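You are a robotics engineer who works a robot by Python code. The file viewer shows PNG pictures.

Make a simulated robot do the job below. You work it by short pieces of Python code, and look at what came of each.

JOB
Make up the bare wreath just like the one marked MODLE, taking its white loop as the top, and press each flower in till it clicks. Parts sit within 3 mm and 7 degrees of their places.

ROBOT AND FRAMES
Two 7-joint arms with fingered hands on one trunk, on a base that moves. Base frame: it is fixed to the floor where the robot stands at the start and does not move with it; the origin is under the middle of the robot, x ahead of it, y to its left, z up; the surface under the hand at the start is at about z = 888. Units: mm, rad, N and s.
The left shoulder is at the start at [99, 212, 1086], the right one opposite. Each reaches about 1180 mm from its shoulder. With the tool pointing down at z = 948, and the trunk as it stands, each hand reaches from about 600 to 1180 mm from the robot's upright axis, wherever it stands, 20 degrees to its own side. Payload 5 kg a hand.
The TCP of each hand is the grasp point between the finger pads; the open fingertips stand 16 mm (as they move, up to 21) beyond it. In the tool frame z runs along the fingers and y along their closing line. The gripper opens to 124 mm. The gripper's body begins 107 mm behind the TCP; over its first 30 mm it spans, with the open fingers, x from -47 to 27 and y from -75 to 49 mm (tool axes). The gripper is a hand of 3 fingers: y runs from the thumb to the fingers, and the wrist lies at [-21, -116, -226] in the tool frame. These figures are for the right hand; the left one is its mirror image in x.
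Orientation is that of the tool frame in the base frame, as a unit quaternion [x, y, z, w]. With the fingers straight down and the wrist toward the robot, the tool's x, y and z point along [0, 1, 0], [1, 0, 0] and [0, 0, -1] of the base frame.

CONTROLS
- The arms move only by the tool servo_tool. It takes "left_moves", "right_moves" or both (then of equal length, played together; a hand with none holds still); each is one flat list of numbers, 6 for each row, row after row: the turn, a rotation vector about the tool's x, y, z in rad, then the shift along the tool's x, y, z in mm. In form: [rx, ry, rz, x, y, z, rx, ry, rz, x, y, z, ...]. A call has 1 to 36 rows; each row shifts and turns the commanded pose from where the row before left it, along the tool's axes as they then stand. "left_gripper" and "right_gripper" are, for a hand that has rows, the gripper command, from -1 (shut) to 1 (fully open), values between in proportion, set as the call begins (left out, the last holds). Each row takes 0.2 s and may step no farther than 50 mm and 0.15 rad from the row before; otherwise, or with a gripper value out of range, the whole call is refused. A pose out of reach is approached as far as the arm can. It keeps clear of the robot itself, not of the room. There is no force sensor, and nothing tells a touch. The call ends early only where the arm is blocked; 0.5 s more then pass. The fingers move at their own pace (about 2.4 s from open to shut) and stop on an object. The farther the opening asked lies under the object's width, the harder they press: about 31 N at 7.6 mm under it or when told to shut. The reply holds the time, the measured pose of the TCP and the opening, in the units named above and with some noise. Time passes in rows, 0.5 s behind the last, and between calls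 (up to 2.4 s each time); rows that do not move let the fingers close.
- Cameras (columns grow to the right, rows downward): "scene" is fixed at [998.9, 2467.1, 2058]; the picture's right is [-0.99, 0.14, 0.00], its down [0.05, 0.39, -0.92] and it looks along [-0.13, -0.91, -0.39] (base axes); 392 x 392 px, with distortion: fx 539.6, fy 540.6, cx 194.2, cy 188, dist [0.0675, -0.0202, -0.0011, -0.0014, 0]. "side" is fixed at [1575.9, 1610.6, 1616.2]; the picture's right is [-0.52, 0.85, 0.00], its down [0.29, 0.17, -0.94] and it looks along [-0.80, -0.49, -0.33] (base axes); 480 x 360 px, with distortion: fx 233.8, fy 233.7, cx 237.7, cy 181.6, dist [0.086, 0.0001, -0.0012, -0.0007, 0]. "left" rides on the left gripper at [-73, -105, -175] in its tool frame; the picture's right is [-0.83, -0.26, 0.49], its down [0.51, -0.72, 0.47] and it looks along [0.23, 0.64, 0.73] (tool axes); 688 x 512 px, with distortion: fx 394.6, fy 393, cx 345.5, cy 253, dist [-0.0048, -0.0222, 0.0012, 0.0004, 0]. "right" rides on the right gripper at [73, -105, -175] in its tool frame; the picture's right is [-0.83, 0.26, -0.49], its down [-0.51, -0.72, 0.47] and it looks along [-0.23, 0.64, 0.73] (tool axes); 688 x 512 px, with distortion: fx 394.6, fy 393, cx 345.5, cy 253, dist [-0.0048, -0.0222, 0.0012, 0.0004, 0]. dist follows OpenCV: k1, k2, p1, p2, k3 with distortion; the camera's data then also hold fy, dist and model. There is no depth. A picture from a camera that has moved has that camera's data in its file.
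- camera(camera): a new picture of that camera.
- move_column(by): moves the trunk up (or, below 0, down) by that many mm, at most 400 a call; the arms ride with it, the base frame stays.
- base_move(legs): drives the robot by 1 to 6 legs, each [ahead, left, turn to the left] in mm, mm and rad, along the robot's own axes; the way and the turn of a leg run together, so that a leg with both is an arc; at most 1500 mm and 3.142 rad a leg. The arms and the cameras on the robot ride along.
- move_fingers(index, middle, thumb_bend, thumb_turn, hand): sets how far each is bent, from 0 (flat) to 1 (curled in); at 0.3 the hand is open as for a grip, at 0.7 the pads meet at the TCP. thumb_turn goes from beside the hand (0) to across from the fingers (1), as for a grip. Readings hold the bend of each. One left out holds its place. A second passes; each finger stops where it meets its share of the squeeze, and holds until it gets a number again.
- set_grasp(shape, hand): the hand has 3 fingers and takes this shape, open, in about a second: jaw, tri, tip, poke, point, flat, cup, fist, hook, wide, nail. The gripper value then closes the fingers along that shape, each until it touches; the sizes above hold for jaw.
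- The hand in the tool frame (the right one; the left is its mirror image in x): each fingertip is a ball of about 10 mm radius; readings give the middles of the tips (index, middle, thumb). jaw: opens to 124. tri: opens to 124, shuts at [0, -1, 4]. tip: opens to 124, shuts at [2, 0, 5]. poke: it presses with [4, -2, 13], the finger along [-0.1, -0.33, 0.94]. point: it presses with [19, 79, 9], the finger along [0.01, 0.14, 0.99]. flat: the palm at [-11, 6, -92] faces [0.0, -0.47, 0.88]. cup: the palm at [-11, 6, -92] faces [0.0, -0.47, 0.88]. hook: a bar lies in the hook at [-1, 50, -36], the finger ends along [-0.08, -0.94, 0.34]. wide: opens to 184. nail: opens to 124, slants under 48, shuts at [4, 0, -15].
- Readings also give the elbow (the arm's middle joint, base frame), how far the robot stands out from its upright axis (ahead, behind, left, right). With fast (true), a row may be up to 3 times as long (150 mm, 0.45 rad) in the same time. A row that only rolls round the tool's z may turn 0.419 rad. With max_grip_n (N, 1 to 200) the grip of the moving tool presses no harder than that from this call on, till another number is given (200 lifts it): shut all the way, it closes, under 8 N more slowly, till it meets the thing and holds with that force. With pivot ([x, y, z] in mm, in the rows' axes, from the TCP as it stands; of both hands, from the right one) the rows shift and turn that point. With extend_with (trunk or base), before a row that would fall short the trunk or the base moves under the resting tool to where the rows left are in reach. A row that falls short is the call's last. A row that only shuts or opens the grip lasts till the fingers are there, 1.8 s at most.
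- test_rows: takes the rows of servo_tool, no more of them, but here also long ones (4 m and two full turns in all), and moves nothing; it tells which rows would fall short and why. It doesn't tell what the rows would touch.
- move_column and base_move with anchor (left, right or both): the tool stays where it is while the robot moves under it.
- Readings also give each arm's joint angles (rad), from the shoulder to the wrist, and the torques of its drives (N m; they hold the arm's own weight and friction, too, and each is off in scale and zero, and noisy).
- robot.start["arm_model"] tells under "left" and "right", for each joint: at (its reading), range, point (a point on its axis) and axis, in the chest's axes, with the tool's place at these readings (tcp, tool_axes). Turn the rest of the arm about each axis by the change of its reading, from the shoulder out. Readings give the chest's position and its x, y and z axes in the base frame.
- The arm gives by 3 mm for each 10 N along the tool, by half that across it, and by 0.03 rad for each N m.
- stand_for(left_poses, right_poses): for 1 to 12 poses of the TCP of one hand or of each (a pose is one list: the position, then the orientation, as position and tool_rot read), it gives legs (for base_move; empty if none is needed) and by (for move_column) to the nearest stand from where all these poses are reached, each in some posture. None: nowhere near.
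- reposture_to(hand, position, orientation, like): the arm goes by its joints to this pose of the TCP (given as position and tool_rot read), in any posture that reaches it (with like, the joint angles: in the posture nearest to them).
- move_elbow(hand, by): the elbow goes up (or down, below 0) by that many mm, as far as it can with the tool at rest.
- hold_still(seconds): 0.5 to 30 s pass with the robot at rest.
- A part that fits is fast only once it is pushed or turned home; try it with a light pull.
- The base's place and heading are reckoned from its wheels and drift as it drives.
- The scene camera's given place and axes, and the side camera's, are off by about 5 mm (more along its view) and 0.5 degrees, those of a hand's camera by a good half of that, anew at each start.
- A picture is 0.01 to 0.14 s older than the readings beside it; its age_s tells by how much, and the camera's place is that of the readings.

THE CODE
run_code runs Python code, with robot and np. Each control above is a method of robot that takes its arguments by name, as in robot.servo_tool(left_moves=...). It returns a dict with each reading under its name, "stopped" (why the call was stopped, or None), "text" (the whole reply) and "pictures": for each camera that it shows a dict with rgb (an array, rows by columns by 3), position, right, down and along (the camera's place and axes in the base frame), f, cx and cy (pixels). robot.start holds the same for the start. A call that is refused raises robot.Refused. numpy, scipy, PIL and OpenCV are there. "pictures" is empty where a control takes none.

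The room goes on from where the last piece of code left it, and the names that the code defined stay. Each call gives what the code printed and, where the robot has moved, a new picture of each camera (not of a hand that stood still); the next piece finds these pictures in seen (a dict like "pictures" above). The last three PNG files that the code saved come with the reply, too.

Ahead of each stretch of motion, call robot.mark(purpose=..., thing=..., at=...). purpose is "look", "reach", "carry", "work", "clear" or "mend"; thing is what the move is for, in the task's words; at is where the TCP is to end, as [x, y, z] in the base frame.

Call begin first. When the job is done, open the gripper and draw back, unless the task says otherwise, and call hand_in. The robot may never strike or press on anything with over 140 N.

Request:
begin()

```text
The code runs in /workdir/runs/start0.
time_s: 0.0
left_position: [558.3, 308.0, 1157.1]
left_tool_rot: [0.707, 0.707, 0.0, 0.0]
left_finger_gap: 123.5
left_shape: jaw
left_bend: [0.3, 0.3, 0.3, 0.97]
left_fingertips: [[-9.6, 71.8, 4.5], [16.1, 71.0, 4.3], [-0.1, -72.3, 1.9]]
left_joint angles: [2.009, 1.091, -0.499, 2.236, 1.457, -2.011, 0.922]
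left_joint torques: [21.37, 4.58, 11.61, -3.8, -0.67, 0.8, 0.15]
left_elbow: [337.6, 629.0, 1072.4]
right_position: [630.7, -211.0, 1171.6]
right_tool_rot: [0.707, 0.707, 0.0, 0.0]
right_finger_gap: 123.7
right_shape: jaw
right_bend: [0.3, 0.3, 0.3, 0.97]
right_fingertips: [[8.9, 70.8, 3.4], [-16.2, 71.8, 5.0], [0.4, -71.8, 2.5]]
right_joint angles: [2.19, 0.859, -0.757, 2.107, -1.808, 2.009, -2.121]
right_joint torques: [28.19, 2.97, 9.3, -3.78, -0.49, -1.21, 0.16]
right_elbow: [433.3, -558.2, 1107.4]
trunk travel left (down, up): [-275.0, 288.0]
robot x, y, heading: [0.8, -2.3, -0.003]
stands out: [726.0, 297.0, 724.0, 652.0]
chest position: [83.2, 0.6, 1098.7]
chest axes: [[0.8074, 0.0, -0.59], [0.0, 1.0, 0.0], [0.59, 0.0, 0.8074]]
at 0 s; pictures: scene, right, left, side
```

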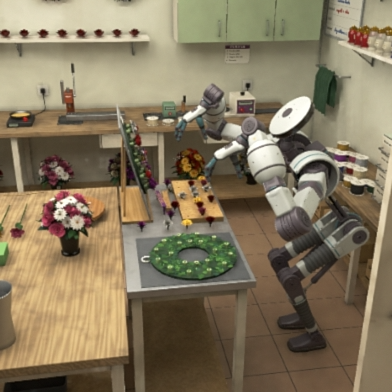

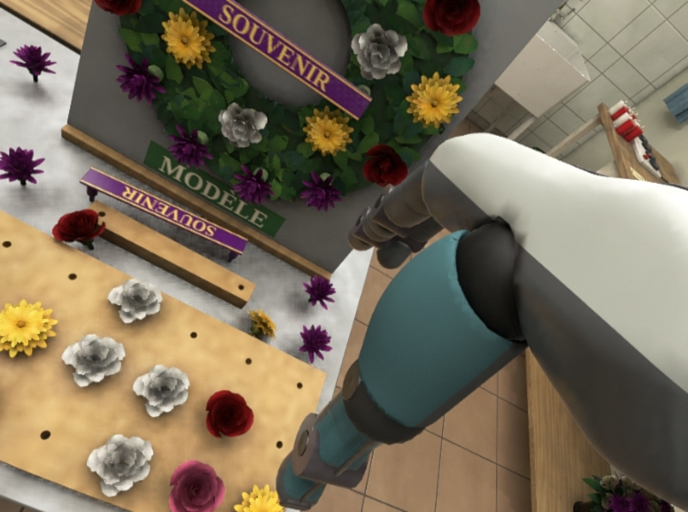

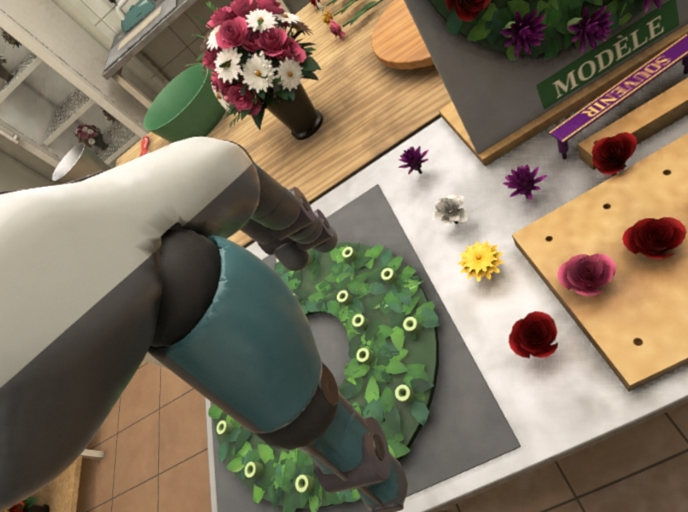

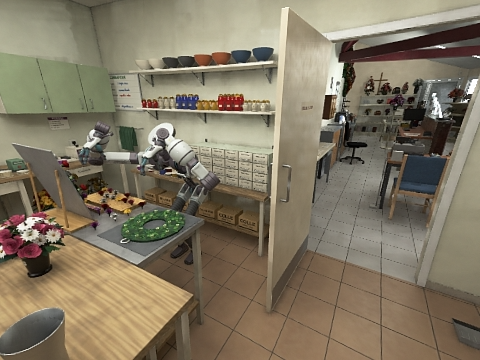

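```python
import cv2, json
from PIL import Image
S=robot.start
print(S.keys())
for k,p in S['pictures'].items():
    print(k,{a:b for a,b in p.items() if a!='rgb'})
def save(name,rgb,s=2,crop=None):
    im=rgb
    if crop: im=rgb[crop[1]:crop[3],crop[0]:crop[2]]
    im=cv2.resize(im,None,fx=s,fy=s,interpolation=cv2.INTER_CUBIC)
    Image.fromarray(im).save(name)
save('a.png',S['pictures']['scene']['rgb'],6,(100,90,270,310))
save('b.png',S['pictures']['right']['rgb'],2)
save('c.png',S['pictures']['left']['rgb'],2)
print(S['arm_model'])
```

```text
dict_keys(['stopped', 'text', 'time_s', 'left_position', 'left_tool_rot', 'left_finger_gap', 'left_shape', 'left_bend', 'left_fingertips', 'left_joint angles', 'left_joint torques', 'left_elbow', 'right_position', 'right_tool_rot', 'right_finger_gap', 'right_shape', 'right_bend', 'right_fingertips', 'right_joint angles', 'right_joint torques', 'right_elbow', 'trunk travel left (down, up)', 'robot x, y, heading', 'stands out', 'chest position', 'chest axes', 'pictures', 'arm_model'])
scene {'position': array([ 998.9, 2467.1, 2058. ]), 'right': array([-0.9906,  0.137 ,  0.    ]), 'down': array([ 0.0534,  0.3863, -0.9208]), 'along': array([-0.1262, -0.9122, -0.3899]), 'f': 539.6, 'cx': 194.2, 'cy': 188.0, 'fy': 540.6, 'dist': array([ 0.0675, -0.0202, -0.0011, -0.0014,  0.    ]), 'model': 'radial', 'age_s': 0.107}
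right {'position': array([ 523.9, -138.3, 1346.2]), 'right': array([ 0.2604, -0.8305,  0.4924]), 'down': array([-0.7211, -0.5064, -0.4728]), 'along': array([ 0.642 , -0.232 , -0.7307]), 'f': 394.6, 'cx': 345.5, 'cy': 253.0, 'fy': 393.0, 'dist': array([-0.0048, -0.0222,  0.0012,  0.0004,  0.    ]), 'model': 'radial', 'age_s': 0.129}
left {'position': array([ 453. ,  236.3, 1332.1]), 'right': array([-0.2613, -0.8302, -0.4924]), 'down': array([-0.7223,  0.5066, -0.4708]), 'along': array([ 0.6404,  0.2326, -0.7319]), 'f': 394.6, 'cx': 345.5, 'cy': 253.0, 'fy': 393.0, 'dist': array([-0.0048, -0.0222,  0.0012,  0.0004,  0.    ]), 'model': 'radial', 'age_s': 0.111}
side {'position': array([1575.9, 1610.6, 1616.2]), 'right': array([-0.5207,  0.8537,  0.    ]), 'down': array([ 0.2854,  0.1741, -0.9425]), 'along': array([-0.8046, -0.4908, -0.3343]), 'f': 233.8, 'cx': 237.7, 'cy': 181.6, 'fy': 233.7, 'dist': array([ 0.086 ,  0.0001, -0.0012, -0.0007,  0.    ]), 'model': 'radial', 'age_s': 0.119}
{'left': {'at': [2.0087, 1.09153, -0.49916, 2.23577, 1.45683, -2.0101, 0.92153], 'range': [[-1.15192, 2.96706], [-0.40143, 2.56563], [-2.56563, 2.56563], [0.03491, 2.51327], [-2.86234, 2.86234], [-2.00713, 2.00713], [-3.00197, 3.00197]], 'point': [[20.0, 127.9, 0.0], [20.0, 211.7, 0.0], [79.9, 339.1, 28.1], [220.2, 628.3, 128.6], [197.3, 546.6, 247.1], [122.8, 330.0, 441.3], [175.5, 330.0, 425.4]], 'axis': [[0.0, -1.0, 0.0], [-0.424, 0.0, 0.9057], [-0.4177, -0.8873, -0.1955], [0.9085, -0.4049, -0.1032], [0.248, 0.7213, -0.6468], [-0.2308, -0.6044, -0.7625], [-0.957, -0.0005, 0.2901]], 'slides': [False, False, False, False, False, False, False], 'tcp': [349.3, 308.7, 327.5], 'tool_axes': [[-0.0004, 1.0, 0.0004], [0.8076, 0.0, 0.5897], [0.5897, 0.0005, -0.8076]]}, 'right': {'at': [2.18969, 0.8587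, -0.758, 2.10644, -1.80868, 2.00887, -2.11988], 'range': [[-1.15192, 2.96706], [-0.40143, 2.56563], [-2.56563, 2.56563], [0.03491, 2.51327], [-2.86234, 2.86234], [-2.00713, 2.00713], [-3.00197, 3.00197]], 'point': [[20.0, -128.0, 0.0], [20.0, -211.7, 0.0], [96.4, -320.4, 54.4], [274.7, -557.8, 213.4], [253.1, -463.7, 322.7], [172.2, -231.7, 495.4], [224.8, -231.7, 479.5]], 'axis': [[0.0, -1.0, 0.0], [0.5802, 0.0, -0.8145], [0.5322, -0.757, 0.3791], [-0.8466, -0.4745, 0.2409], [-0.2695, 0.7726, 0.5748], [-0.2464, 0.5217, -0.8168], [0.9573, -0.0002, -0.289]], 'slides': [False, False, False, False, False, False, False], 'tcp': [398.8, -210.4, 381.8], 'tool_axes': [[0.0001, 1.0, -0.0002], [0.8069, 0.0, 0.5907], [0.5907, -0.0003, -0.8069]]}}
at 0 s; pictures: a.png, b.png, c.png
```

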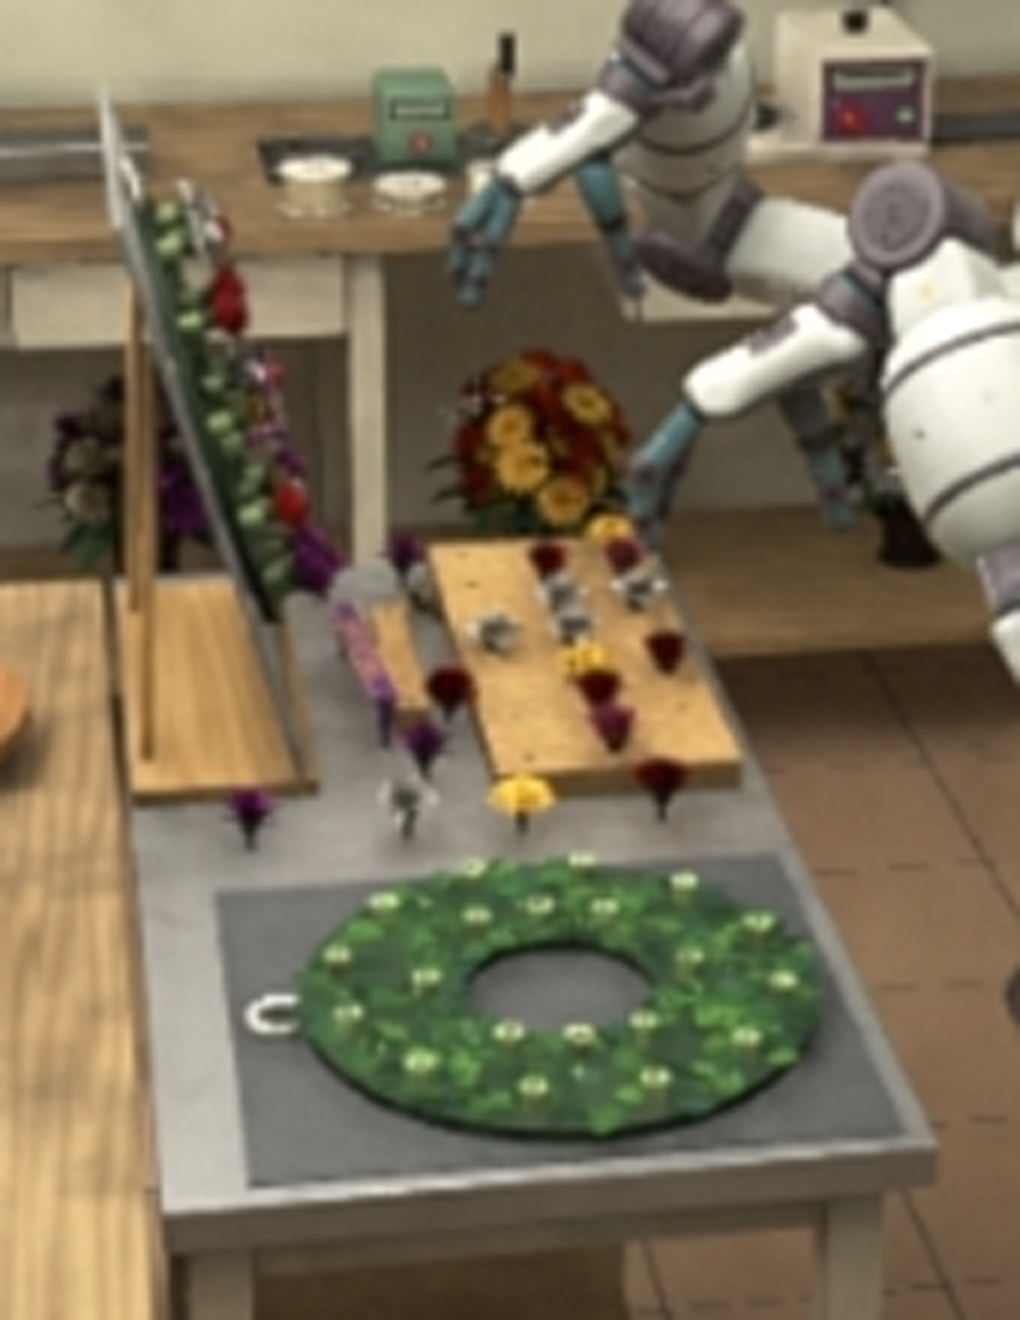

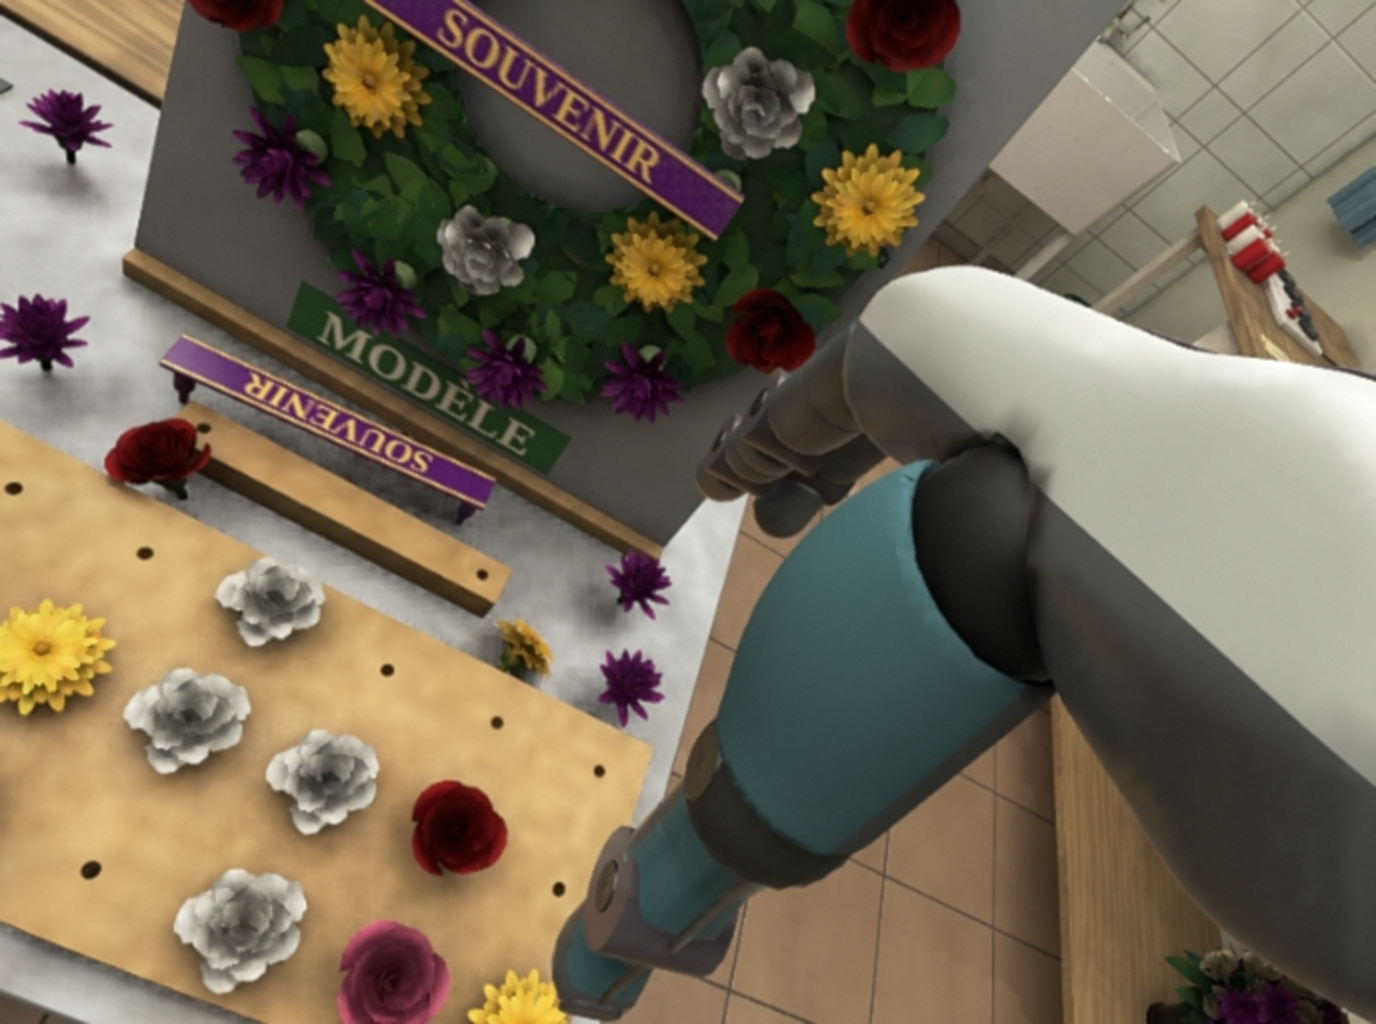

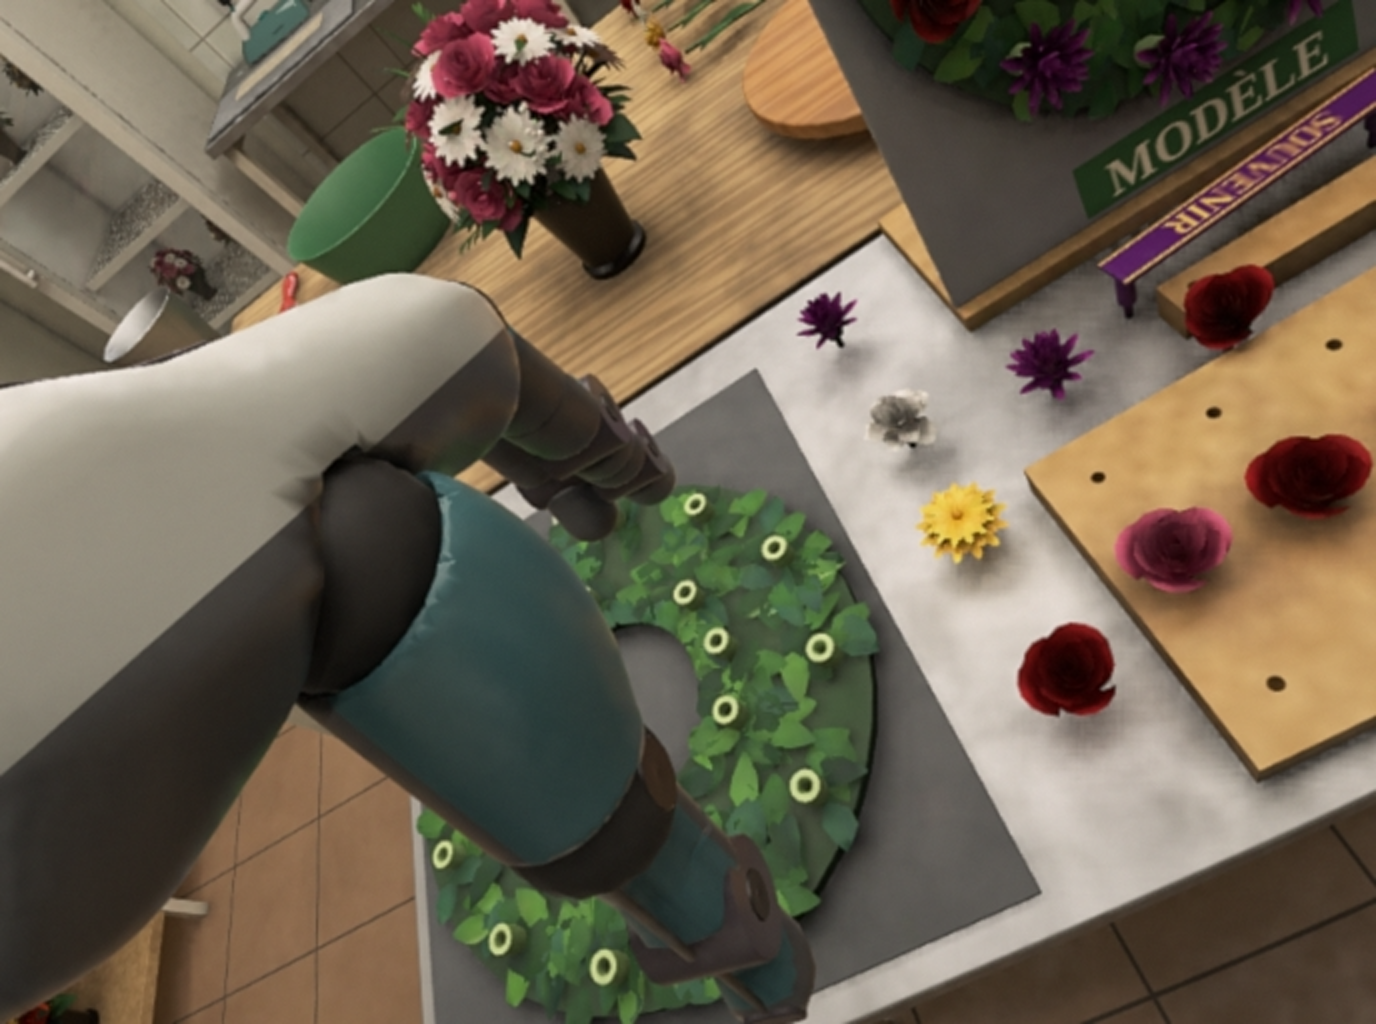

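```python
from scipy.spatial.transform import Rotation as Rot
np.set_printoptions(precision=1,suppress=True,linewidth=160)
def camR(p):
    R=np.stack([p['right'],p['down'],p['along']],1).astype(float)
    U,_,Vt=np.linalg.svd(R); return U@Vt
def camK(p): return np.array([[p['f'],0,p['cx']],[0,p['fy'],p['cy']],[0,0,1.]])
def ray(p,uv):
    uv=np.array(uv,float).reshape(-1,1,2)
    n=cv2.undistortPoints(uv,camK(p),np.array(p['dist'],float)).reshape(-1,2)
    d=np.c_[n,np.ones(len(n))]@camR(p).T
    return d/np.linalg.norm(d,axis=1,keepdims=True)
def onz(p,uv,z):
    d=ray(p,uv); o=np.array(p['position'],float)
    return o+d*((z-o[2])/d[:,2])[:,None]
def proj(p,X):
    X=np.array(X,float).reshape(-1,3)
    Xc=(X-p['position'])@camR(p)
    uv,_=cv2.projectPoints(Xc,np.zeros(3),np.zeros(3),camK(p),np.array(p['dist'],float))
    return uv.reshape(-1,2)
def tri(obs):
    A=np.zeros((3,3));b=np.zeros(3)
    for p,uv in obs:
        d=ray(p,uv)[0]; M=np.eye(3)-np.outer(d,d); A+=M; b+=M@p['position']
    X=np.linalg.solve(A,b)
    return X,[ (proj(p,X)[0]-uv) for p,uv in obs]
P0=S['pictures']
L0,R0,SC=P0['left'],P0['right'],P0['scene']
def h(u,v): return ((u+.5)/2-.5,(v+.5)/2-.5)
for n,a,b in [('ribbon left far corner',(1099,266),(184,336)),('ribbon left near',(1119,283),(161,361)),('peg bottom',(1129,316),(184,402)),('hole',(1333,344),(145,553)),('hole',(1213,412),(13,488)),('purple',(1050,358),(38,325)),('purple stem',(1058,396),(48,371)),('purple2',(826,314),(66,115)),('purple2 stem',(841,346),(72,163)),('red',(1228,300),(156,448)),('ledge corner',(971,329),(123,272)),('model p',(1048,62),(280,160)),('model p2',(1184,50),(380,295))]:
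    X,e=tri([(L0,h(*a)),(R0,h(*b))]); print(n,X,np.array(e).ravel())
print('mat',onz(L0,[h(757,369),h(1040,892)],888))
print('board',onz(L0,[h(1026,472),h(1260,770)],910),onz(R0,[h(652,745)],910))
def sc(u,v): return (100+(u+.5)/6-.5,90+(v+.5)/6-.5)
so=[(385,903),(475,868),(580,860),(685,880),(760,921),(783,980),(747,1037),(655,1077),(535,1086),(420,1061),(348,1014),(338,955),(427,977),(478,914),(540,906),(603,907),(690,957),(645,1020),(578,1035),(510,1031),(275,1013)]
print(onz(SC,[sc(*a) for a in so],920))
print(onz(SC,[sc(*a) for a in [(163,1213),(935,1143),(217,892),(780,855),(250,1185),(905,1132)]],888))
print(onz(L0,[h(*a) for a in [(694,504),(774,547),(819,648),(805,786),(685,592),(716,641),(726,709),(603,967),(501,939),(443,854)]],920))
save('a.png',R0['rgb'],4,(0,140,344,380))
save('b.png',L0['rgb'],4,(380,110,688,390))
save('c.png',P0['side']['rgb'],6,(0,120,210,290))
```

```text
ribbon left far corner [819.7  57.  905.2] [ 0.8  0.8  0.4 -1.1]
ribbon left near [798.9  56.  903.7] [ 1.4  1.4  0.8 -2. ]
peg bottom [808.7  48.  857. ] [ 0.9  0.9  0.5 -1.2]
hole [700.3  -4.6 884.3] [ 1.   0.8  0.5 -1.2]
hole [698.9  66.1 884.5] [ 1.   0.9  0.6 -1.3]
purple [780.5 115.9 899.8] [ 0.4  0.4  0.3 -0.6]
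purple stem [782.6 116.1 855. ] [ 0.6  0.6  0.4 -0.9]
purple2 [927.2 215.6 900.1] [ 0.7  0.8  0.4 -1.2]
purple2 stem [931.7 217.5 856.4] [ 0.9  1.   0.5 -1.5]
red [747.5  22.7 904. ] [ 0.9  0.8  0.5 -1.1]
ledge corner [868.7 132.5 862. ] [ 0.8  0.8  0.4 -1.2]
model p [ 869.1   41.3 1023.4] [ 1.1  1.4  0.6 -1.9]
model p2 [858.3 -31.9 985.4] [ 1.1  1.3  0.6 -1.6]
mat [[932.3 284.5 888. ]
 [516.4 279.  888. ]]
board [[710.5 171.1 910. ]
 [522.5 168.6 910. ]] [[ 723.  -305.2  910. ]]
[[843.9 368.3 920. ]
 [772.4 323.  920. ]
 [692.7 321.2 920. ]
 [619.7 363.4 920. ]
 [576.5 432.9 920. ]
 [576.8 519.  920. ]
 [616.3 591.4 920. ]
 [686.6 633.5 920. ]
 [767.1 633.7 920. ]
 [839.4 591.8 920. ]
 [882.6 523.5 920. ]
 [883.6 440.6 920. ]
 [823.9 480.5 920. ]
 [778.2 394.3 920. ]
 [731.8 388.5 920. ]
 [686.3 396.4 920. ]
 [635.9 478.  920. ]
 [681.5 559.8 920. ]
 [729.8 573.1 920. ]
 [775.  561.5 920. ]
 [932.2 515.2 920. ]]
[[1014.1  699.4  888. ]
 [ 508.   688.1  888. ]
 [ 964.2  274.1  888. ]
 [ 529.   273.9  888. ]
 [ 958.   675.4  888. ]
 [ 524.5  672.5  888. ]]
[[814.3 364.9 920. ]
 [746.8 324.  920. ]
 [668.3 323.5 920. ]
 [600.  360.9 920. ]
 [751.3 392.1 920. ]
 [706.3 382.4 920. ]
 [661.7 390.3 920. ]
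 [559.2 506.  920. ]
 [597.2 573.3 920. ]
 [664.6 613.8 920. ]]
at 0 s; pictures: a.png, b.png, c.png
```

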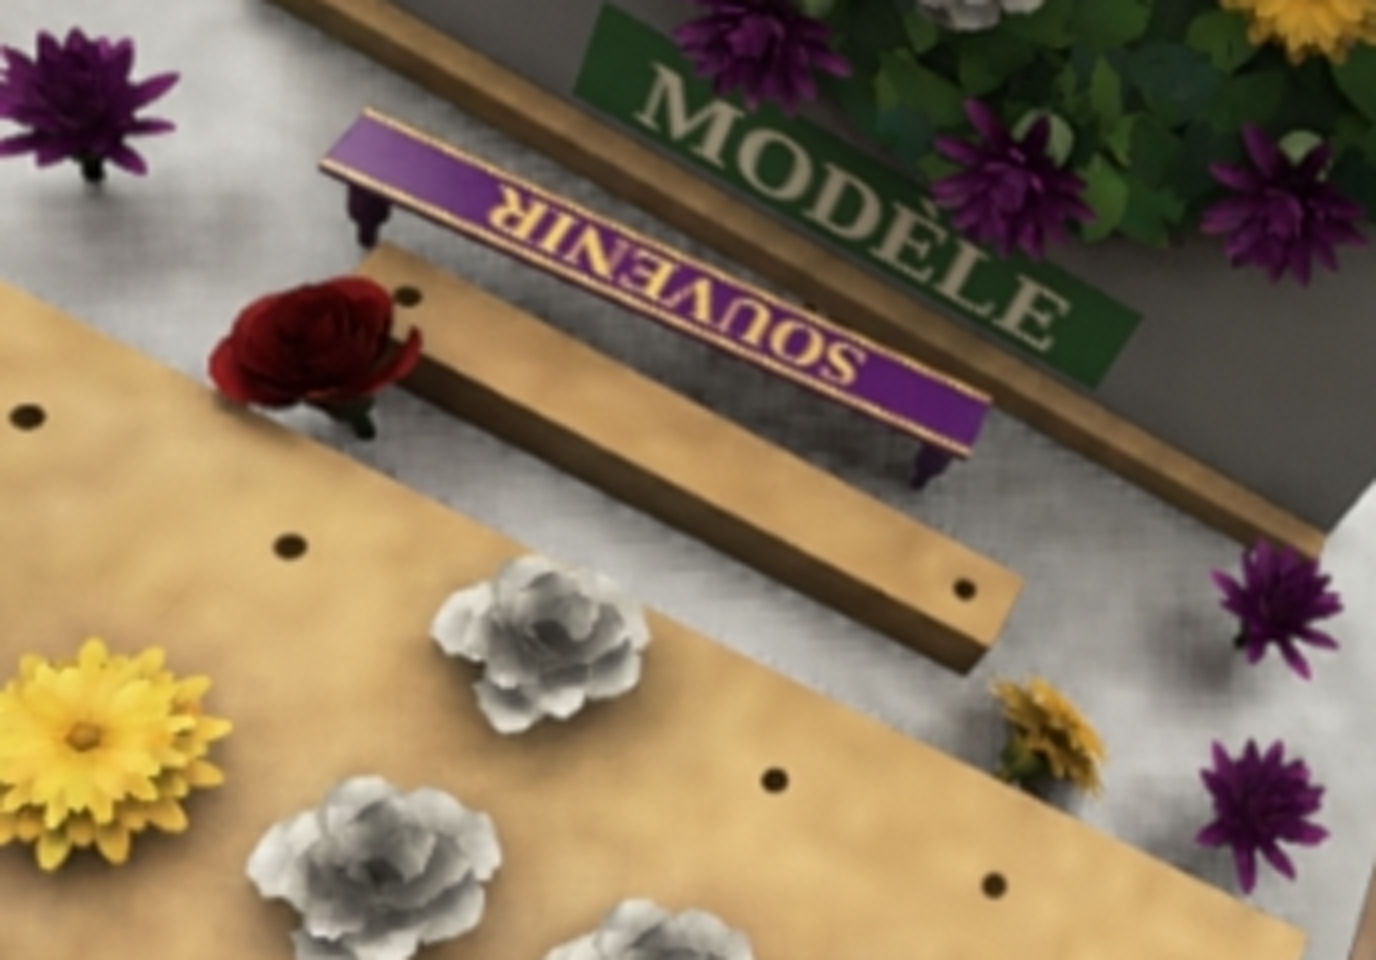

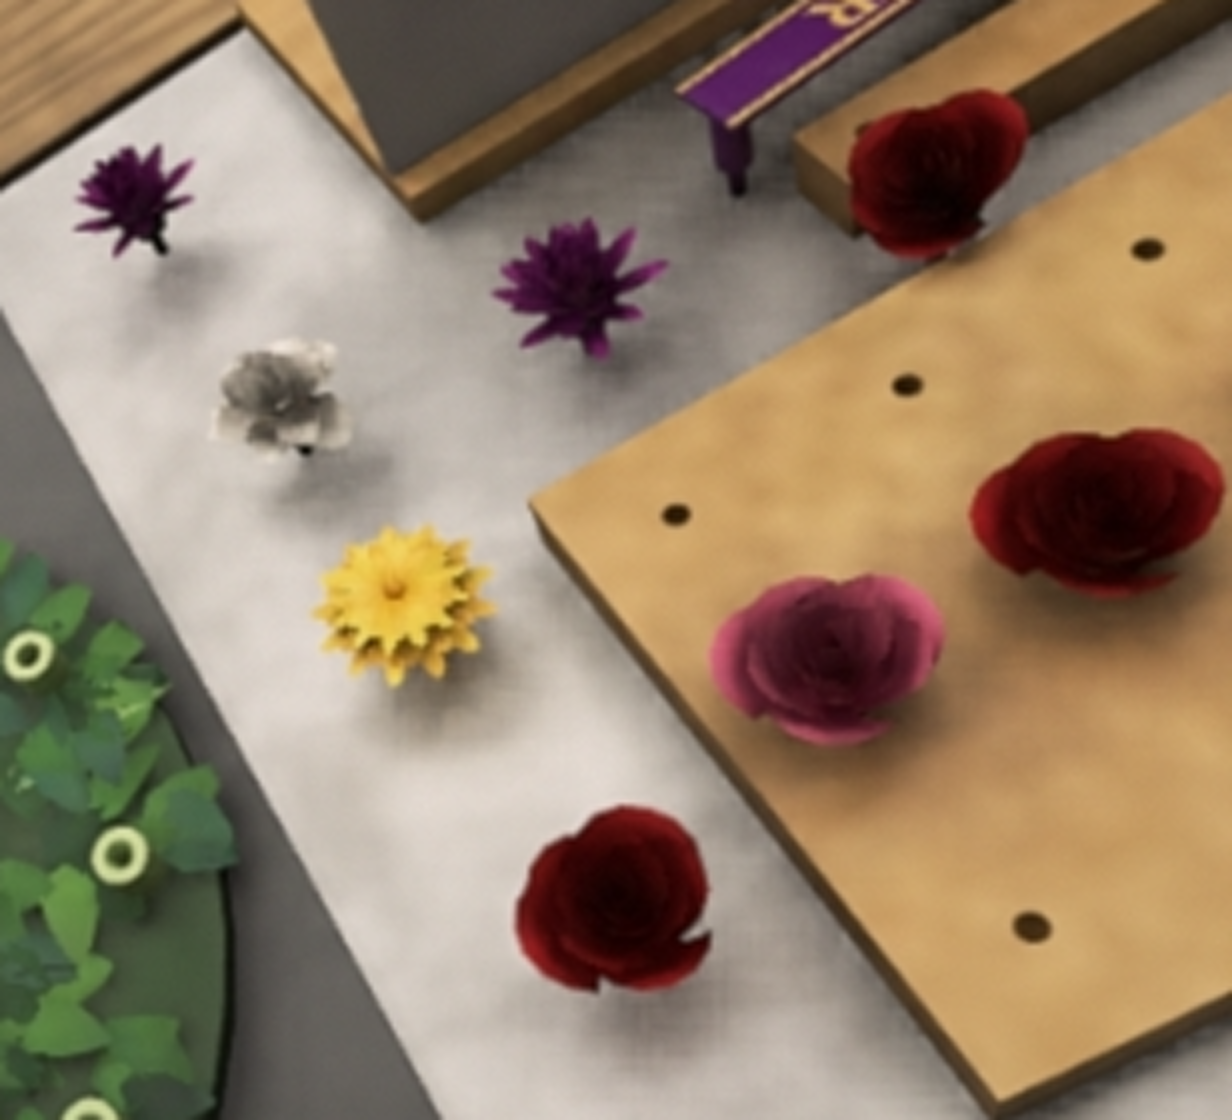

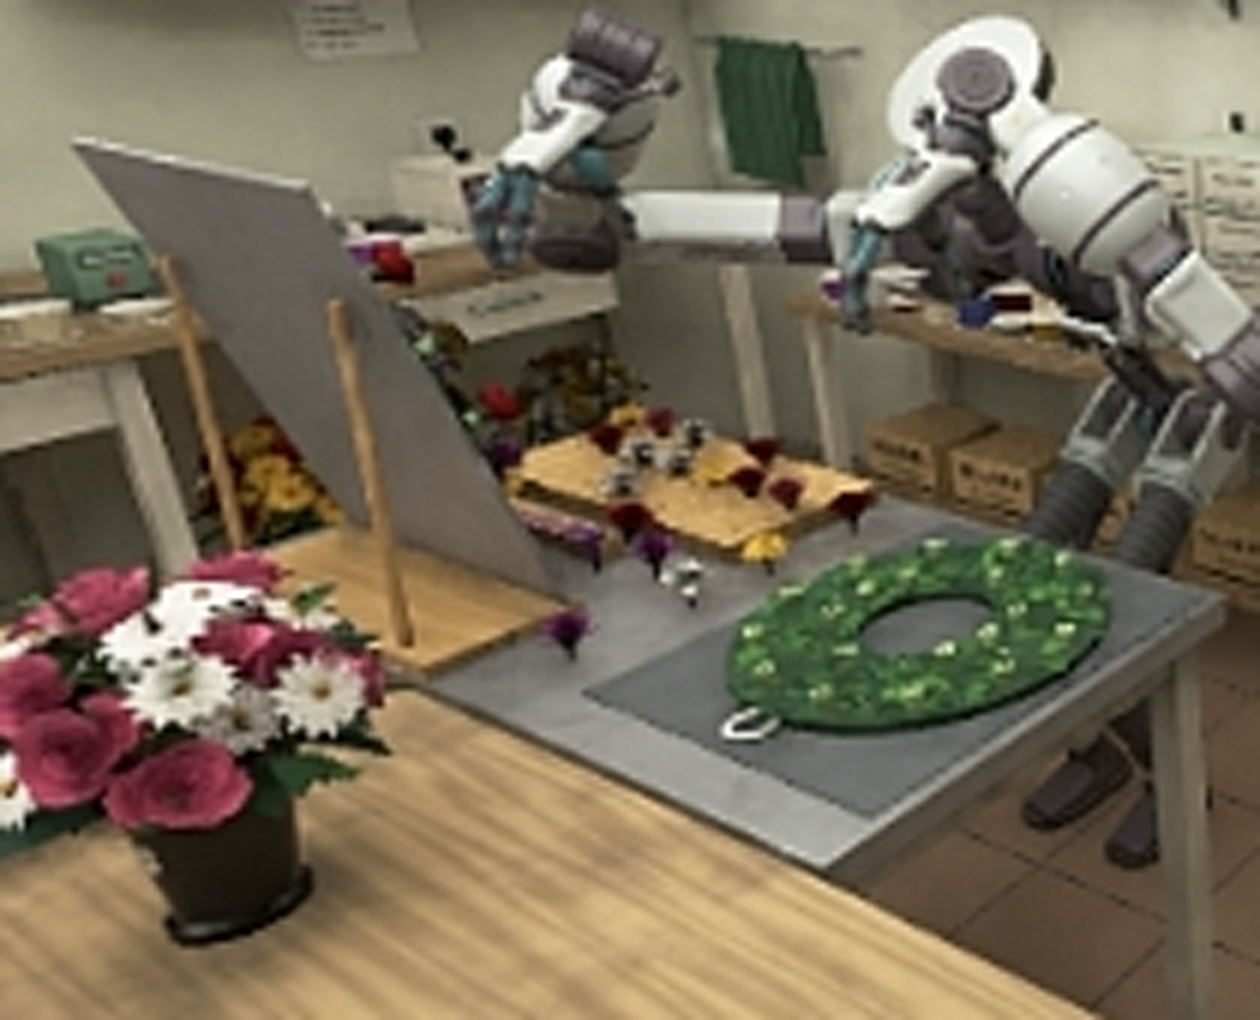

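```python
from scipy.optimize import least_squares
AM=S['arm_model']
def fk_chest(hand,q):
    m=AM[hand]; R=np.eye(3); t=np.zeros(3); pts=[]
    for i in range(7):
        a=np.array(m['axis'][i]); a=a/np.linalg.norm(a); p=np.array(m['point'][i])
        pts.append(R@p+t)
        Ri=Rot.from_rotvec(a*(q[i]-m['at'][i])).as_matrix()
        t=t+R@(p-Ri@p); R=R@Ri
    return R@np.array(m['tcp'])+t, R@np.array(m['tool_axes']).T, np.array(pts)
def fk(hand,q,chest=None):
    cp,ca=chest if chest is not None else (np.array(S['chest position']),np.array(S['chest axes']).T)
    p,R,pts=fk_chest(hand,q)
    return cp+ca@p, ca@R, pts@ca.T+cp
for hd in ['left','right']:
    print(fk(hd,S[hd+'_joint angles']))
r=robot.camera(camera='right'); print(r.keys()); print(r['text'])
r2=robot.camera(camera='left')
print({a:b for a,b in r['pictures']['right'].items() if a!='rgb'})
print({a:b for a,b in r2['pictures']['left'].items() if a!='rgb'})
print(S['text'])
save('a.png',np.hstack([r['pictures']['right']['rgb'],r2['pictures']['left']['rgb']]),1)
```

```text
(array([ 558.3,  309.2, 1157.1]), array([[-0.,  1., -0.],
       [ 1.,  0.,  0.],
       [ 0., -0., -1.]]), array([[  99.3,  128.5, 1086.9],
       [  99.3,  212.3, 1086.9],
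       [ 164.4,  339.7, 1074.3],
       [ 337.1,  628.8, 1072.6],
       [ 388.4,  547. , 1181.9],
       [ 442.6,  330.4, 1382.6],
       [ 475.7,  330.4, 1338.7]]))
(array([ 630.1, -209.9, 1172.1]), array([[-0.,  1.,  0.],
       [ 1.,  0., -0.],
       [-0.,  0., -1.]]), array([[  99.3, -127.4, 1086.9],
       [  99.3, -211.1, 1086.9],
       [ 193.1, -319.8, 1085.8],
       [ 430.8, -557.3, 1109.1],
       [ 477.7, -463.2, 1210.1],
       [ 514. , -231.3, 1397.4],
       [ 547.1, -231.3, 1353.6]]))
dict_keys(['stopped', 'text', 'taken', 'pictures'])
taken
{'position': array([ 523.9, -138.3, 1346.2]), 'right': array([ 0.3, -0.8,  0.5]), 'down': array([-0.7, -0.5, -0.5]), 'along': array([ 0.6, -0.2, -0.7]), 'f': 394.6, 'cx': 345.5, 'cy': 253.0, 'fy': 393.0, 'dist': array([-0., -0.,  0.,  0.,  0.]), 'model': 'radial', 'age_s': 0.129}
{'position': array([ 453. ,  236.3, 1332.1]), 'right': array([-0.3, -0.8, -0.5]), 'down': array([-0.7,  0.5, -0.5]), 'along': array([ 0.6,  0.2, -0.7]), 'f': 394.6, 'cx': 345.5, 'cy': 253.0, 'fy': 393.0, 'dist': array([-0., -0.,  0.,  0.,  0.]), 'model': 'radial', 'age_s': 0.111}
time_s: 0.0
left_position: [558.3, 308.0, 1157.1]
left_tool_rot: [0.707, 0.707, 0.0, 0.0]
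left_finger_gap: 123.5
left_shape: jaw
left_bend: [0.3, 0.3, 0.3, 0.97]
left_fingertips: [[-9.6, 71.8, 4.5], [16.1, 71.0, 4.3], [-0.1, -72.3, 1.9]]
left_joint angles: [2.009, 1.091, -0.499, 2.236, 1.457, -2.011, 0.922]
left_joint torques: [21.37, 4.58, 11.61, -3.8, -0.67, 0.8, 0.15]
left_elbow: [337.6, 629.0, 1072.4]
right_position: [630.7, -211.0, 1171.6]
right_tool_rot: [0.707, 0.707, 0.0, 0.0]
right_finger_gap: 123.7
right_shape: jaw
right_bend: [0.3, 0.3, 0.3, 0.97]
right_fingertips: [[8.9, 70.8, 3.4], [-16.2, 71.8, 5.0], [0.4, -71.8, 2.5]]
right_joint angles: [2.19, 0.859, -0.757, 2.107, -1.808, 2.009, -2.121]
right_joint torques: [28.19, 2.97, 9.3, -3.78, -0.49, -1.21, 0.16]
right_elbow: [433.3, -558.2, 1107.4]
trunk travel left (down, up): [-275.0, 288.0]
robot x, y, heading: [0.8, -2.3, -0.003]
stands out: [726.0, 297.0, 724.0, 652.0]
chest position: [83.2, 0.6, 1098.7]
chest axes: [[0.8074, 0.0, -0.59], [0.0, 1.0, 0.0], [0.59, 0.0, 0.8074]]
at 0 s; pictures: a.png
```

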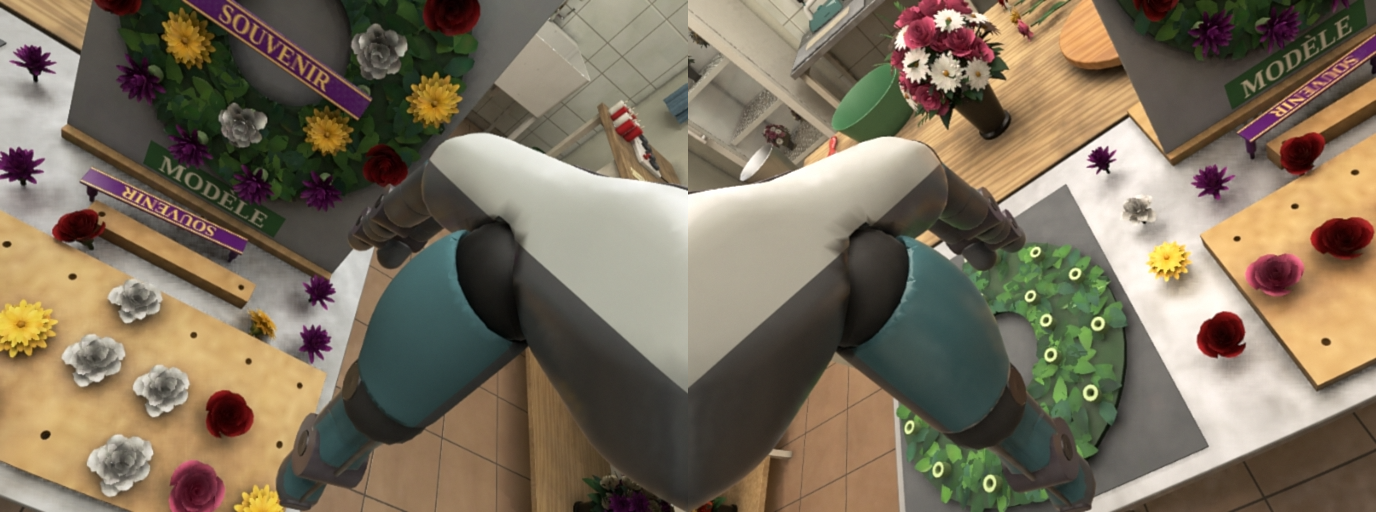

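```python
RD=np.array([[0,1,0],[1,0,0],[0,0,-1.]])
def Rt(yaw=0,pitch=0,roll=0):
    # degrees; pitch>0: fingers point forward ; roll about horizontal forward axis
    return Rot.from_euler('z',yaw,degrees=True).as_matrix()@Rot.from_euler('y',-pitch,degrees=True).as_matrix()@Rot.from_euler('x',roll,degrees=True).as_matrix()@RD
def ik(hand,p,R,q0=None,chest=None,tries=1,w=0.5):
    rg=np.array(AM[hand]['range']); best=None
    q0=np.array(AM[hand]['at'] if q0 is None else q0)
    rng=np.random.default_rng(0)
    for t in range(tries):
        qs=np.clip(q0,rg[:,0]+1e-3,rg[:,1]-1e-3) if t==0 else rng.uniform(rg[:,0],rg[:,1])
        def f(q):
            pp,RR,_=fk(hand,q,chest)
            return np.r_[pp-p,200*Rot.from_matrix(RR@R.T).as_rotvec(),w*(q-qs)]
        s=least_squares(f,qs,bounds=(rg[:,0],rg[:,1]),max_nfev=60)
        e=np.linalg.norm(s.fun[:6])
        if best is None or e<best[0]: best=(e,s.x)
        if e<0.5: break
    return best
import time
t0=time.time()
for hd in ['left','right']:
  for nm,p in [('nearrow mid',(545,-60,910)),('nearrow r',(545,-280,910)),('purpleR',(835,-300,895)),('ribbon',(808,-55,900)),('purple far',(930,216,895)),('red',(570,220,895)),('w near',(560,430,930)),('w far',(880,520,930)),('w left',(720,630,930)),('w right',(700,320,930))]:
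    print(hd,nm,[ (y,int(ik(hd,np.array(p,float),Rt(y),tries=2)[0])) for y in [-135,-90,-45,0,45,90,135,180]])
print(time.time()-t0)
```

```text
left nearrow mid [(-135, 0), (-90, 0), (-45, 0), (0, 0), (45, 0), (90, 8), (135, 61), (180, 0)]
left nearrow r [(-135, 0), (-90, 0), (-45, 0), (0, 0), (45, 0), (90, 4), (135, 82), (180, 0)]
left purpleR [(-135, 13), (-90, 0), (-45, 0), (0, 0), (45, 0), (90, 36), (135, 74), (180, 55)]
left ribbon [(-135, 0), (-90, 0), (-45, 0), (0, 0), (45, 0), (90, 0), (135, 0), (180, 0)]
left purple far [(-135, 5), (-90, 0), (-45, 0), (0, 0), (45, 0), (90, 0), (135, 0), (180, 20)]
left red [(-135, 0), (-90, 0), (-45, 0), (0, 0), (45, 0), (90, 0), (135, 52), (180, 0)]
left w near [(-135, 0), (-90, 0), (-45, 0), (0, 0), (45, 0), (90, 0), (135, 24), (180, 0)]
left w far [(-135, 24), (-90, 0), (-45, 0), (0, 0), (45, 0), (90, 0), (135, 0), (180, 21)]
left w left [(-135, 0), (-90, 0), (-45, 0), (0, 0), (45, 0), (90, 0), (135, 0), (180, 0)]
left w right [(-135, 0), (-90, 0), (-45, 0), (0, 0), (45, 0), (90, 0), (135, 1), (180, 0)]
right nearrow mid [(-135, 0), (-90, 0), (-45, 0), (0, 0), (45, 0), (90, 0), (135, 0), (180, 0)]
right nearrow r [(-135, 0), (-90, 0), (-45, 1), (0, 5), (45, 6), (90, 0), (135, 0), (180, 0)]
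right purpleR [(-135, 0), (-90, 0), (-45, 0), (0, 0), (45, 45), (90, 0), (135, 0), (180, 0)]
right ribbon [(-135, 0), (-90, 0), (-45, 0), (0, 0), (45, 0), (90, 0), (135, 0), (180, 0)]
right purple far [(-135, 75), (-90, 36), (-45, 0), (0, 0), (45, 0), (90, 0), (135, 45), (180, 80)]
right red [(-135, 0), (-90, 0), (-45, 0), (0, 0), (45, 0), (90, 0), (135, 0), (180, 0)]
right w near [(-135, 55), (-90, 60), (-45, 30), (0, 0), (45, 0), (90, 0), (135, 0), (180, 15)]
right w far [(-135, 188), (-90, 167), (-45, 119), (0, 66), (45, 42), (90, 67), (135, 119), (180, 168)]
right w left [(-135, 203), (-90, 197), (-45, 157), (0, 104), (45, 65), (90, 71), (135, 116), (180, 169)]
right w right [(-135, 24), (-90, 12), (-45, 0), (0, 0), (45, 0), (90, 0), (135, 0), (180, 0)]
55.214433431625366
at 0 s; pictures: none, as the robot has not moved
```

```python
def pose(r,hand): return np.array(r[hand+'_position'],float), Rot.from_quat(r[hand+'_tool_rot']).as_matrix()
MOUNT={}
for hd,sg in [('left',-1),('right',1)]:
    p,R=pose(S,hd); c=P0[hd]
    MOUNT[hd]=(np.array([73.*sg,-105,-175]), R.T@camR(c))
    print(hd,R.T@(c['position']-p)); print(np.array2string(MOUNT[hd][1],precision=4))
def simcam(hand,p,R):
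    c=dict(P0[hand]); t,Rm=MOUNT[hand]; Rc=R@Rm
    c.update(position=p+R@t,right=Rc[:,0],down=Rc[:,1],along=Rc[:,2]); c.pop('rgb'); return c
# model plane guess
up=np.array([np.sin(.35),0,np.cos(.35)]); mc=np.array([905,-75,1125.])
ring=[mc+215*(np.cos(a)*up+np.sin(a)*np.array([0,-1,0])) for a in np.arange(8)*np.pi/4]
print(proj(R0,ring).T)
for p,R in [((640,-230,1230),Rt(0,25)),((640,-230,1250),Rt(-5,28)),((620,-200,1250),Rt(-8,30))]:
    c=simcam('right',np.array(p,float),R); print(c['position']); print(proj(c,ring).T); print(ik('right',np.array(p,float),R))
```

```text
left [ -71.7 -105.3 -175. ]
[[-0.8302  0.5066  0.2326]
 [-0.2613 -0.7223  0.6404]
 [ 0.4924  0.4709  0.732 ]]
right [  72.7 -106.8 -174.6]
[[-0.8305 -0.5064 -0.232 ]
 [ 0.2604 -0.7211  0.642 ]
 [-0.4924  0.4728  0.7307]]
[[ 417.6  507.6  449.3  329.7  200.6   96.9   81.   215.2]
 [-191.7    1.9  170.   237.1  210.3   94.9  -87.  -223.9]]
[ 470.9 -157.  1344.2]
[[288.9 369.5 346.  240.5  99.9  -2.9   6.9 134.2]
 [ 23.1 147.3 277.3 353.7 340.1 229.6  76.9 -13.6]]
(np.float64(0.0006558882611824029), array([ 2.2,  1. , -0.7,  2.3, -2.1,  1.8, -2.2]))
[ 472.2 -142.  1355.2]
[[248.4 334.1 316.2 213.   63.3 -54.5 -49.9  84.6]
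 [ 37.6 159.4 288.1 370.9 367.5 258.6  97.4   0.6]]
(np.float64(0.0006036366841611491), array([ 2.2,  0.9, -0.7,  2.3, -2.1,  1.9, -2.1]))
[ 453.5 -102.9 1349.1]
[[254.4 336.3 321.3 224.4  78.4 -41.8 -39.   95.7]
 [ 53.6 168.1 290.4 373.4 376.1 272.8 112.8  17.9]]
(np.float64(0.0007142174866541353), array([ 2.3,  0.9, -0.8,  2.3, -2.2,  2. , -2. ]))
at 0 s; pictures: none, as the robot has not moved
```

```python
from scipy.spatial.transform import Slerp
CMD={hd:pose(S,hd) for hd in ['left','right']}
CMD['left']=(np.array([558.3,308.6,1157.1]),RD.copy()); CMD['right']=(np.array([630.4,-210.5,1171.8]),RD.copy())
LAST=S; LOG=[]; VIEWS=[dict(P0['left'],hand='left',tcp=pose(S,'left'),q=S['left_joint angles']),dict(P0['right'],hand='right',tcp=pose(S,'right'),q=S['right_joint angles'])]
def path(start,wps,v=42,w=0.125,n=None,rad=30,ease=True):
    """poses per row through waypoints, corners rounded, eased"""
    P=[start]+[(np.array(p,float),R) for p,R in wps]
    seg=[max(np.linalg.norm(P[i+1][0]-P[i][0])/v,Rot.from_matrix(P[i][1].T@P[i+1][1]).magnitude()/w,1e-6) for i in range(len(P)-1)]
    s=np.r_[0,np.cumsum(seg)]; T=s[-1]
    sl=Slerp(s,Rot.from_matrix([p[1] for p in P])); PP=np.array([p[0] for p in P])
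    lin=lambda x: np.array([np.interp(x,s,PP[:,k]) for k in range(3)])
    def pos(x):
        for i in range(1,len(P)-1):
            l0=np.linalg.norm(PP[i]-PP[i-1])+1e-9; l1=np.linalg.norm(PP[i+1]-PP[i])+1e-9
            a=min(rad/l0,.45)*seg[i-1]; b=min(rad/l1,.45)*seg[i]
            if s[i]-a<x<s[i]+b:
                u=(x-s[i]+a)/(a+b)
                return (1-u)**2*lin(s[i]-a)+2*u*(1-u)*PP[i]+u*u*lin(s[i]+b)
        return lin(x)
    if n is None: n=int(np.ceil(T+(1.5 if ease and T>1 else 0)))
    n=max(n,1)
    if ease and n>=3:
        wt=np.ones(n); wt[0]=.55; wt[-1]=.3
        if n>=5: wt[-2]=.7
    else: wt=np.ones(n)
    xs=np.cumsum(wt)/wt.sum()*T
    return [(pos(x),sl(min(x,T)).as_matrix()) for x in xs]
def torows(start,poses):
    out=[];p,R=start
    for p2,R2 in poses:
        out+=list(Rot.from_matrix(R.T@R2).as_rotvec())+list(R.T@(p2-p)); p,R=p2,R2
    return [float(x) for x in out]
def gcmd(mm): return float(np.clip(mm/62.-1,-1,1))
def report(r,hands):
    for hd in hands:
        p,R=pose(r,hd); e=np.degrees(Rot.from_matrix(R@CMD[hd][1].T).as_rotvec())
        print(hd,'pos',p,'err',p-CMD[hd][0],'roterr',np.round(e,2),'gap',r[hd+'_finger_gap'],'q',np.round(r[hd+'_joint angles'],2).tolist())
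    print('t',r['time_s'],'stopped',r['stopped'])
def play(left=None,right=None,lg=None,rg=None,quiet=False,**kw):
    global LAST
    n=max(len(left or []),len(right or [])); a={}
    for hd,ps,g in [('left',left,lg),('right',right,rg)]:
        if ps:
            ps=ps+[ps[-1]]*(n-len(ps)); a[hd+'_moves']=torows(CMD[hd],ps)
            if g is not None: a[hd+'_gripper']=g
    r=robot.servo_tool(**a,**kw); LAST=r; LOG.append(r)
    hands=[]
    for hd,ps in [('left',left),('right',right)]:
        if ps: CMD[hd]=ps[-1]; hands.append(hd)
    if not quiet or r['stopped']: report(r,hands)
    if r['stopped']: print(r['text'])
    return r
def snap(hand):
    c=robot.camera(camera=hand)['pictures'][hand]
    if hand in CMD:
        c=dict(c,hand=hand,tcp=pose(LAST,hand),cmd=CMD[hand],q=LAST[hand+'_joint angles']); VIEWS.append(c); c['id']=len(VIEWS)-1
    return c
def test(left=None,right=None):
    a={}
    if left: a['left_moves']=torows(CMD['left'],left)
    if right: a['right_moves']=torows(CMD['right'],right)
    return robot.test_rows(**a)['text']
tg=(np.array([630,-220,1250.]),Rt(5,28))
ps=path(CMD['right'],[tg]); print(len(ps),test(right=ps))
robot.mark(purpose='look',thing='wreath marked MODELE',at=tg[0].tolist())
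r=play(right=ps); print(r['text']); print(r['pictures'].keys())
c=snap('right'); save('a.png',c['rgb'],3,(0,0,460,400))
```

```text
6 every row is in reach
right fingertips at the last pose, as now bent (base frame): [[693.0, -205.0, 1279.0], [697.0, -230.0, 1279.0], [567.0, -225.0, 1214.0]]
right pos [ 627.3 -220.  1249.5] err [-2.7  0.  -0.5] roterr [-0.1  0.1  0.1] gap 123.8 q [2.28, 1.04, -0.77, 2.28, -2.0, 1.66, -2.18]
t 1.6 stopped None
time_s: 1.6
left_position: [558.2, 307.9, 1157.2]
left_tool_rot: [0.707, 0.707, 0.0, 0.0]
left_finger_gap: 123.5
left_shape: jaw
left_bend: [0.3, 0.3, 0.3, 0.97]
left_fingertips: [[-9.6, 71.8, 4.5], [16.1, 71.0, 4.3], [-0.1, -72.3, 1.9]]
left_joint angles: [2.009, 1.091, -0.499, 2.236, 1.457, -2.011, 0.922]
left_joint torques: [21.55, 4.22, 11.3, -4.25, -0.69, 0.74, 0.14]
left_elbow: [336.8, 628.0, 1072.2]
right_position: [627.3, -220.0, 1249.5]
right_tool_rot: [0.655, 0.716, 0.177, 0.163]
right_finger_gap: 123.8
right_shape: jaw
right_bend: [0.3, 0.3, 0.3, 0.97]
right_fingertips: [[8.9, 70.8, 3.4], [-16.2, 71.8, 5.0], [0.4, -71.8, 2.5]]
right_joint angles: [2.279, 1.037, -0.773, 2.279, -1.995, 1.665, -2.176]
right_joint torques: [21.59, 0.78, 8.59, -5.69, -0.78, -1.34, 0.26]
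right_elbow: [358.6, -609.9, 1130.0]
right joints allow a turn about the tool's z of: [1.047, -0.698]
trunk travel left (down, up): [-275.0, 288.0]
robot x, y, heading: [0.8, -2.3, -0.003]
stands out: [710.0, 297.0, 724.0, 703.0]
chest position: [83.2, 0.5, 1098.5]
chest axes: [[0.8073, 0.0001, -0.5902], [0.0, 1.0, 0.0001], [0.5902, -0.0001, 0.8073]]
dict_keys([])
at 2 s; pictures: scene, right, side, a.png
```

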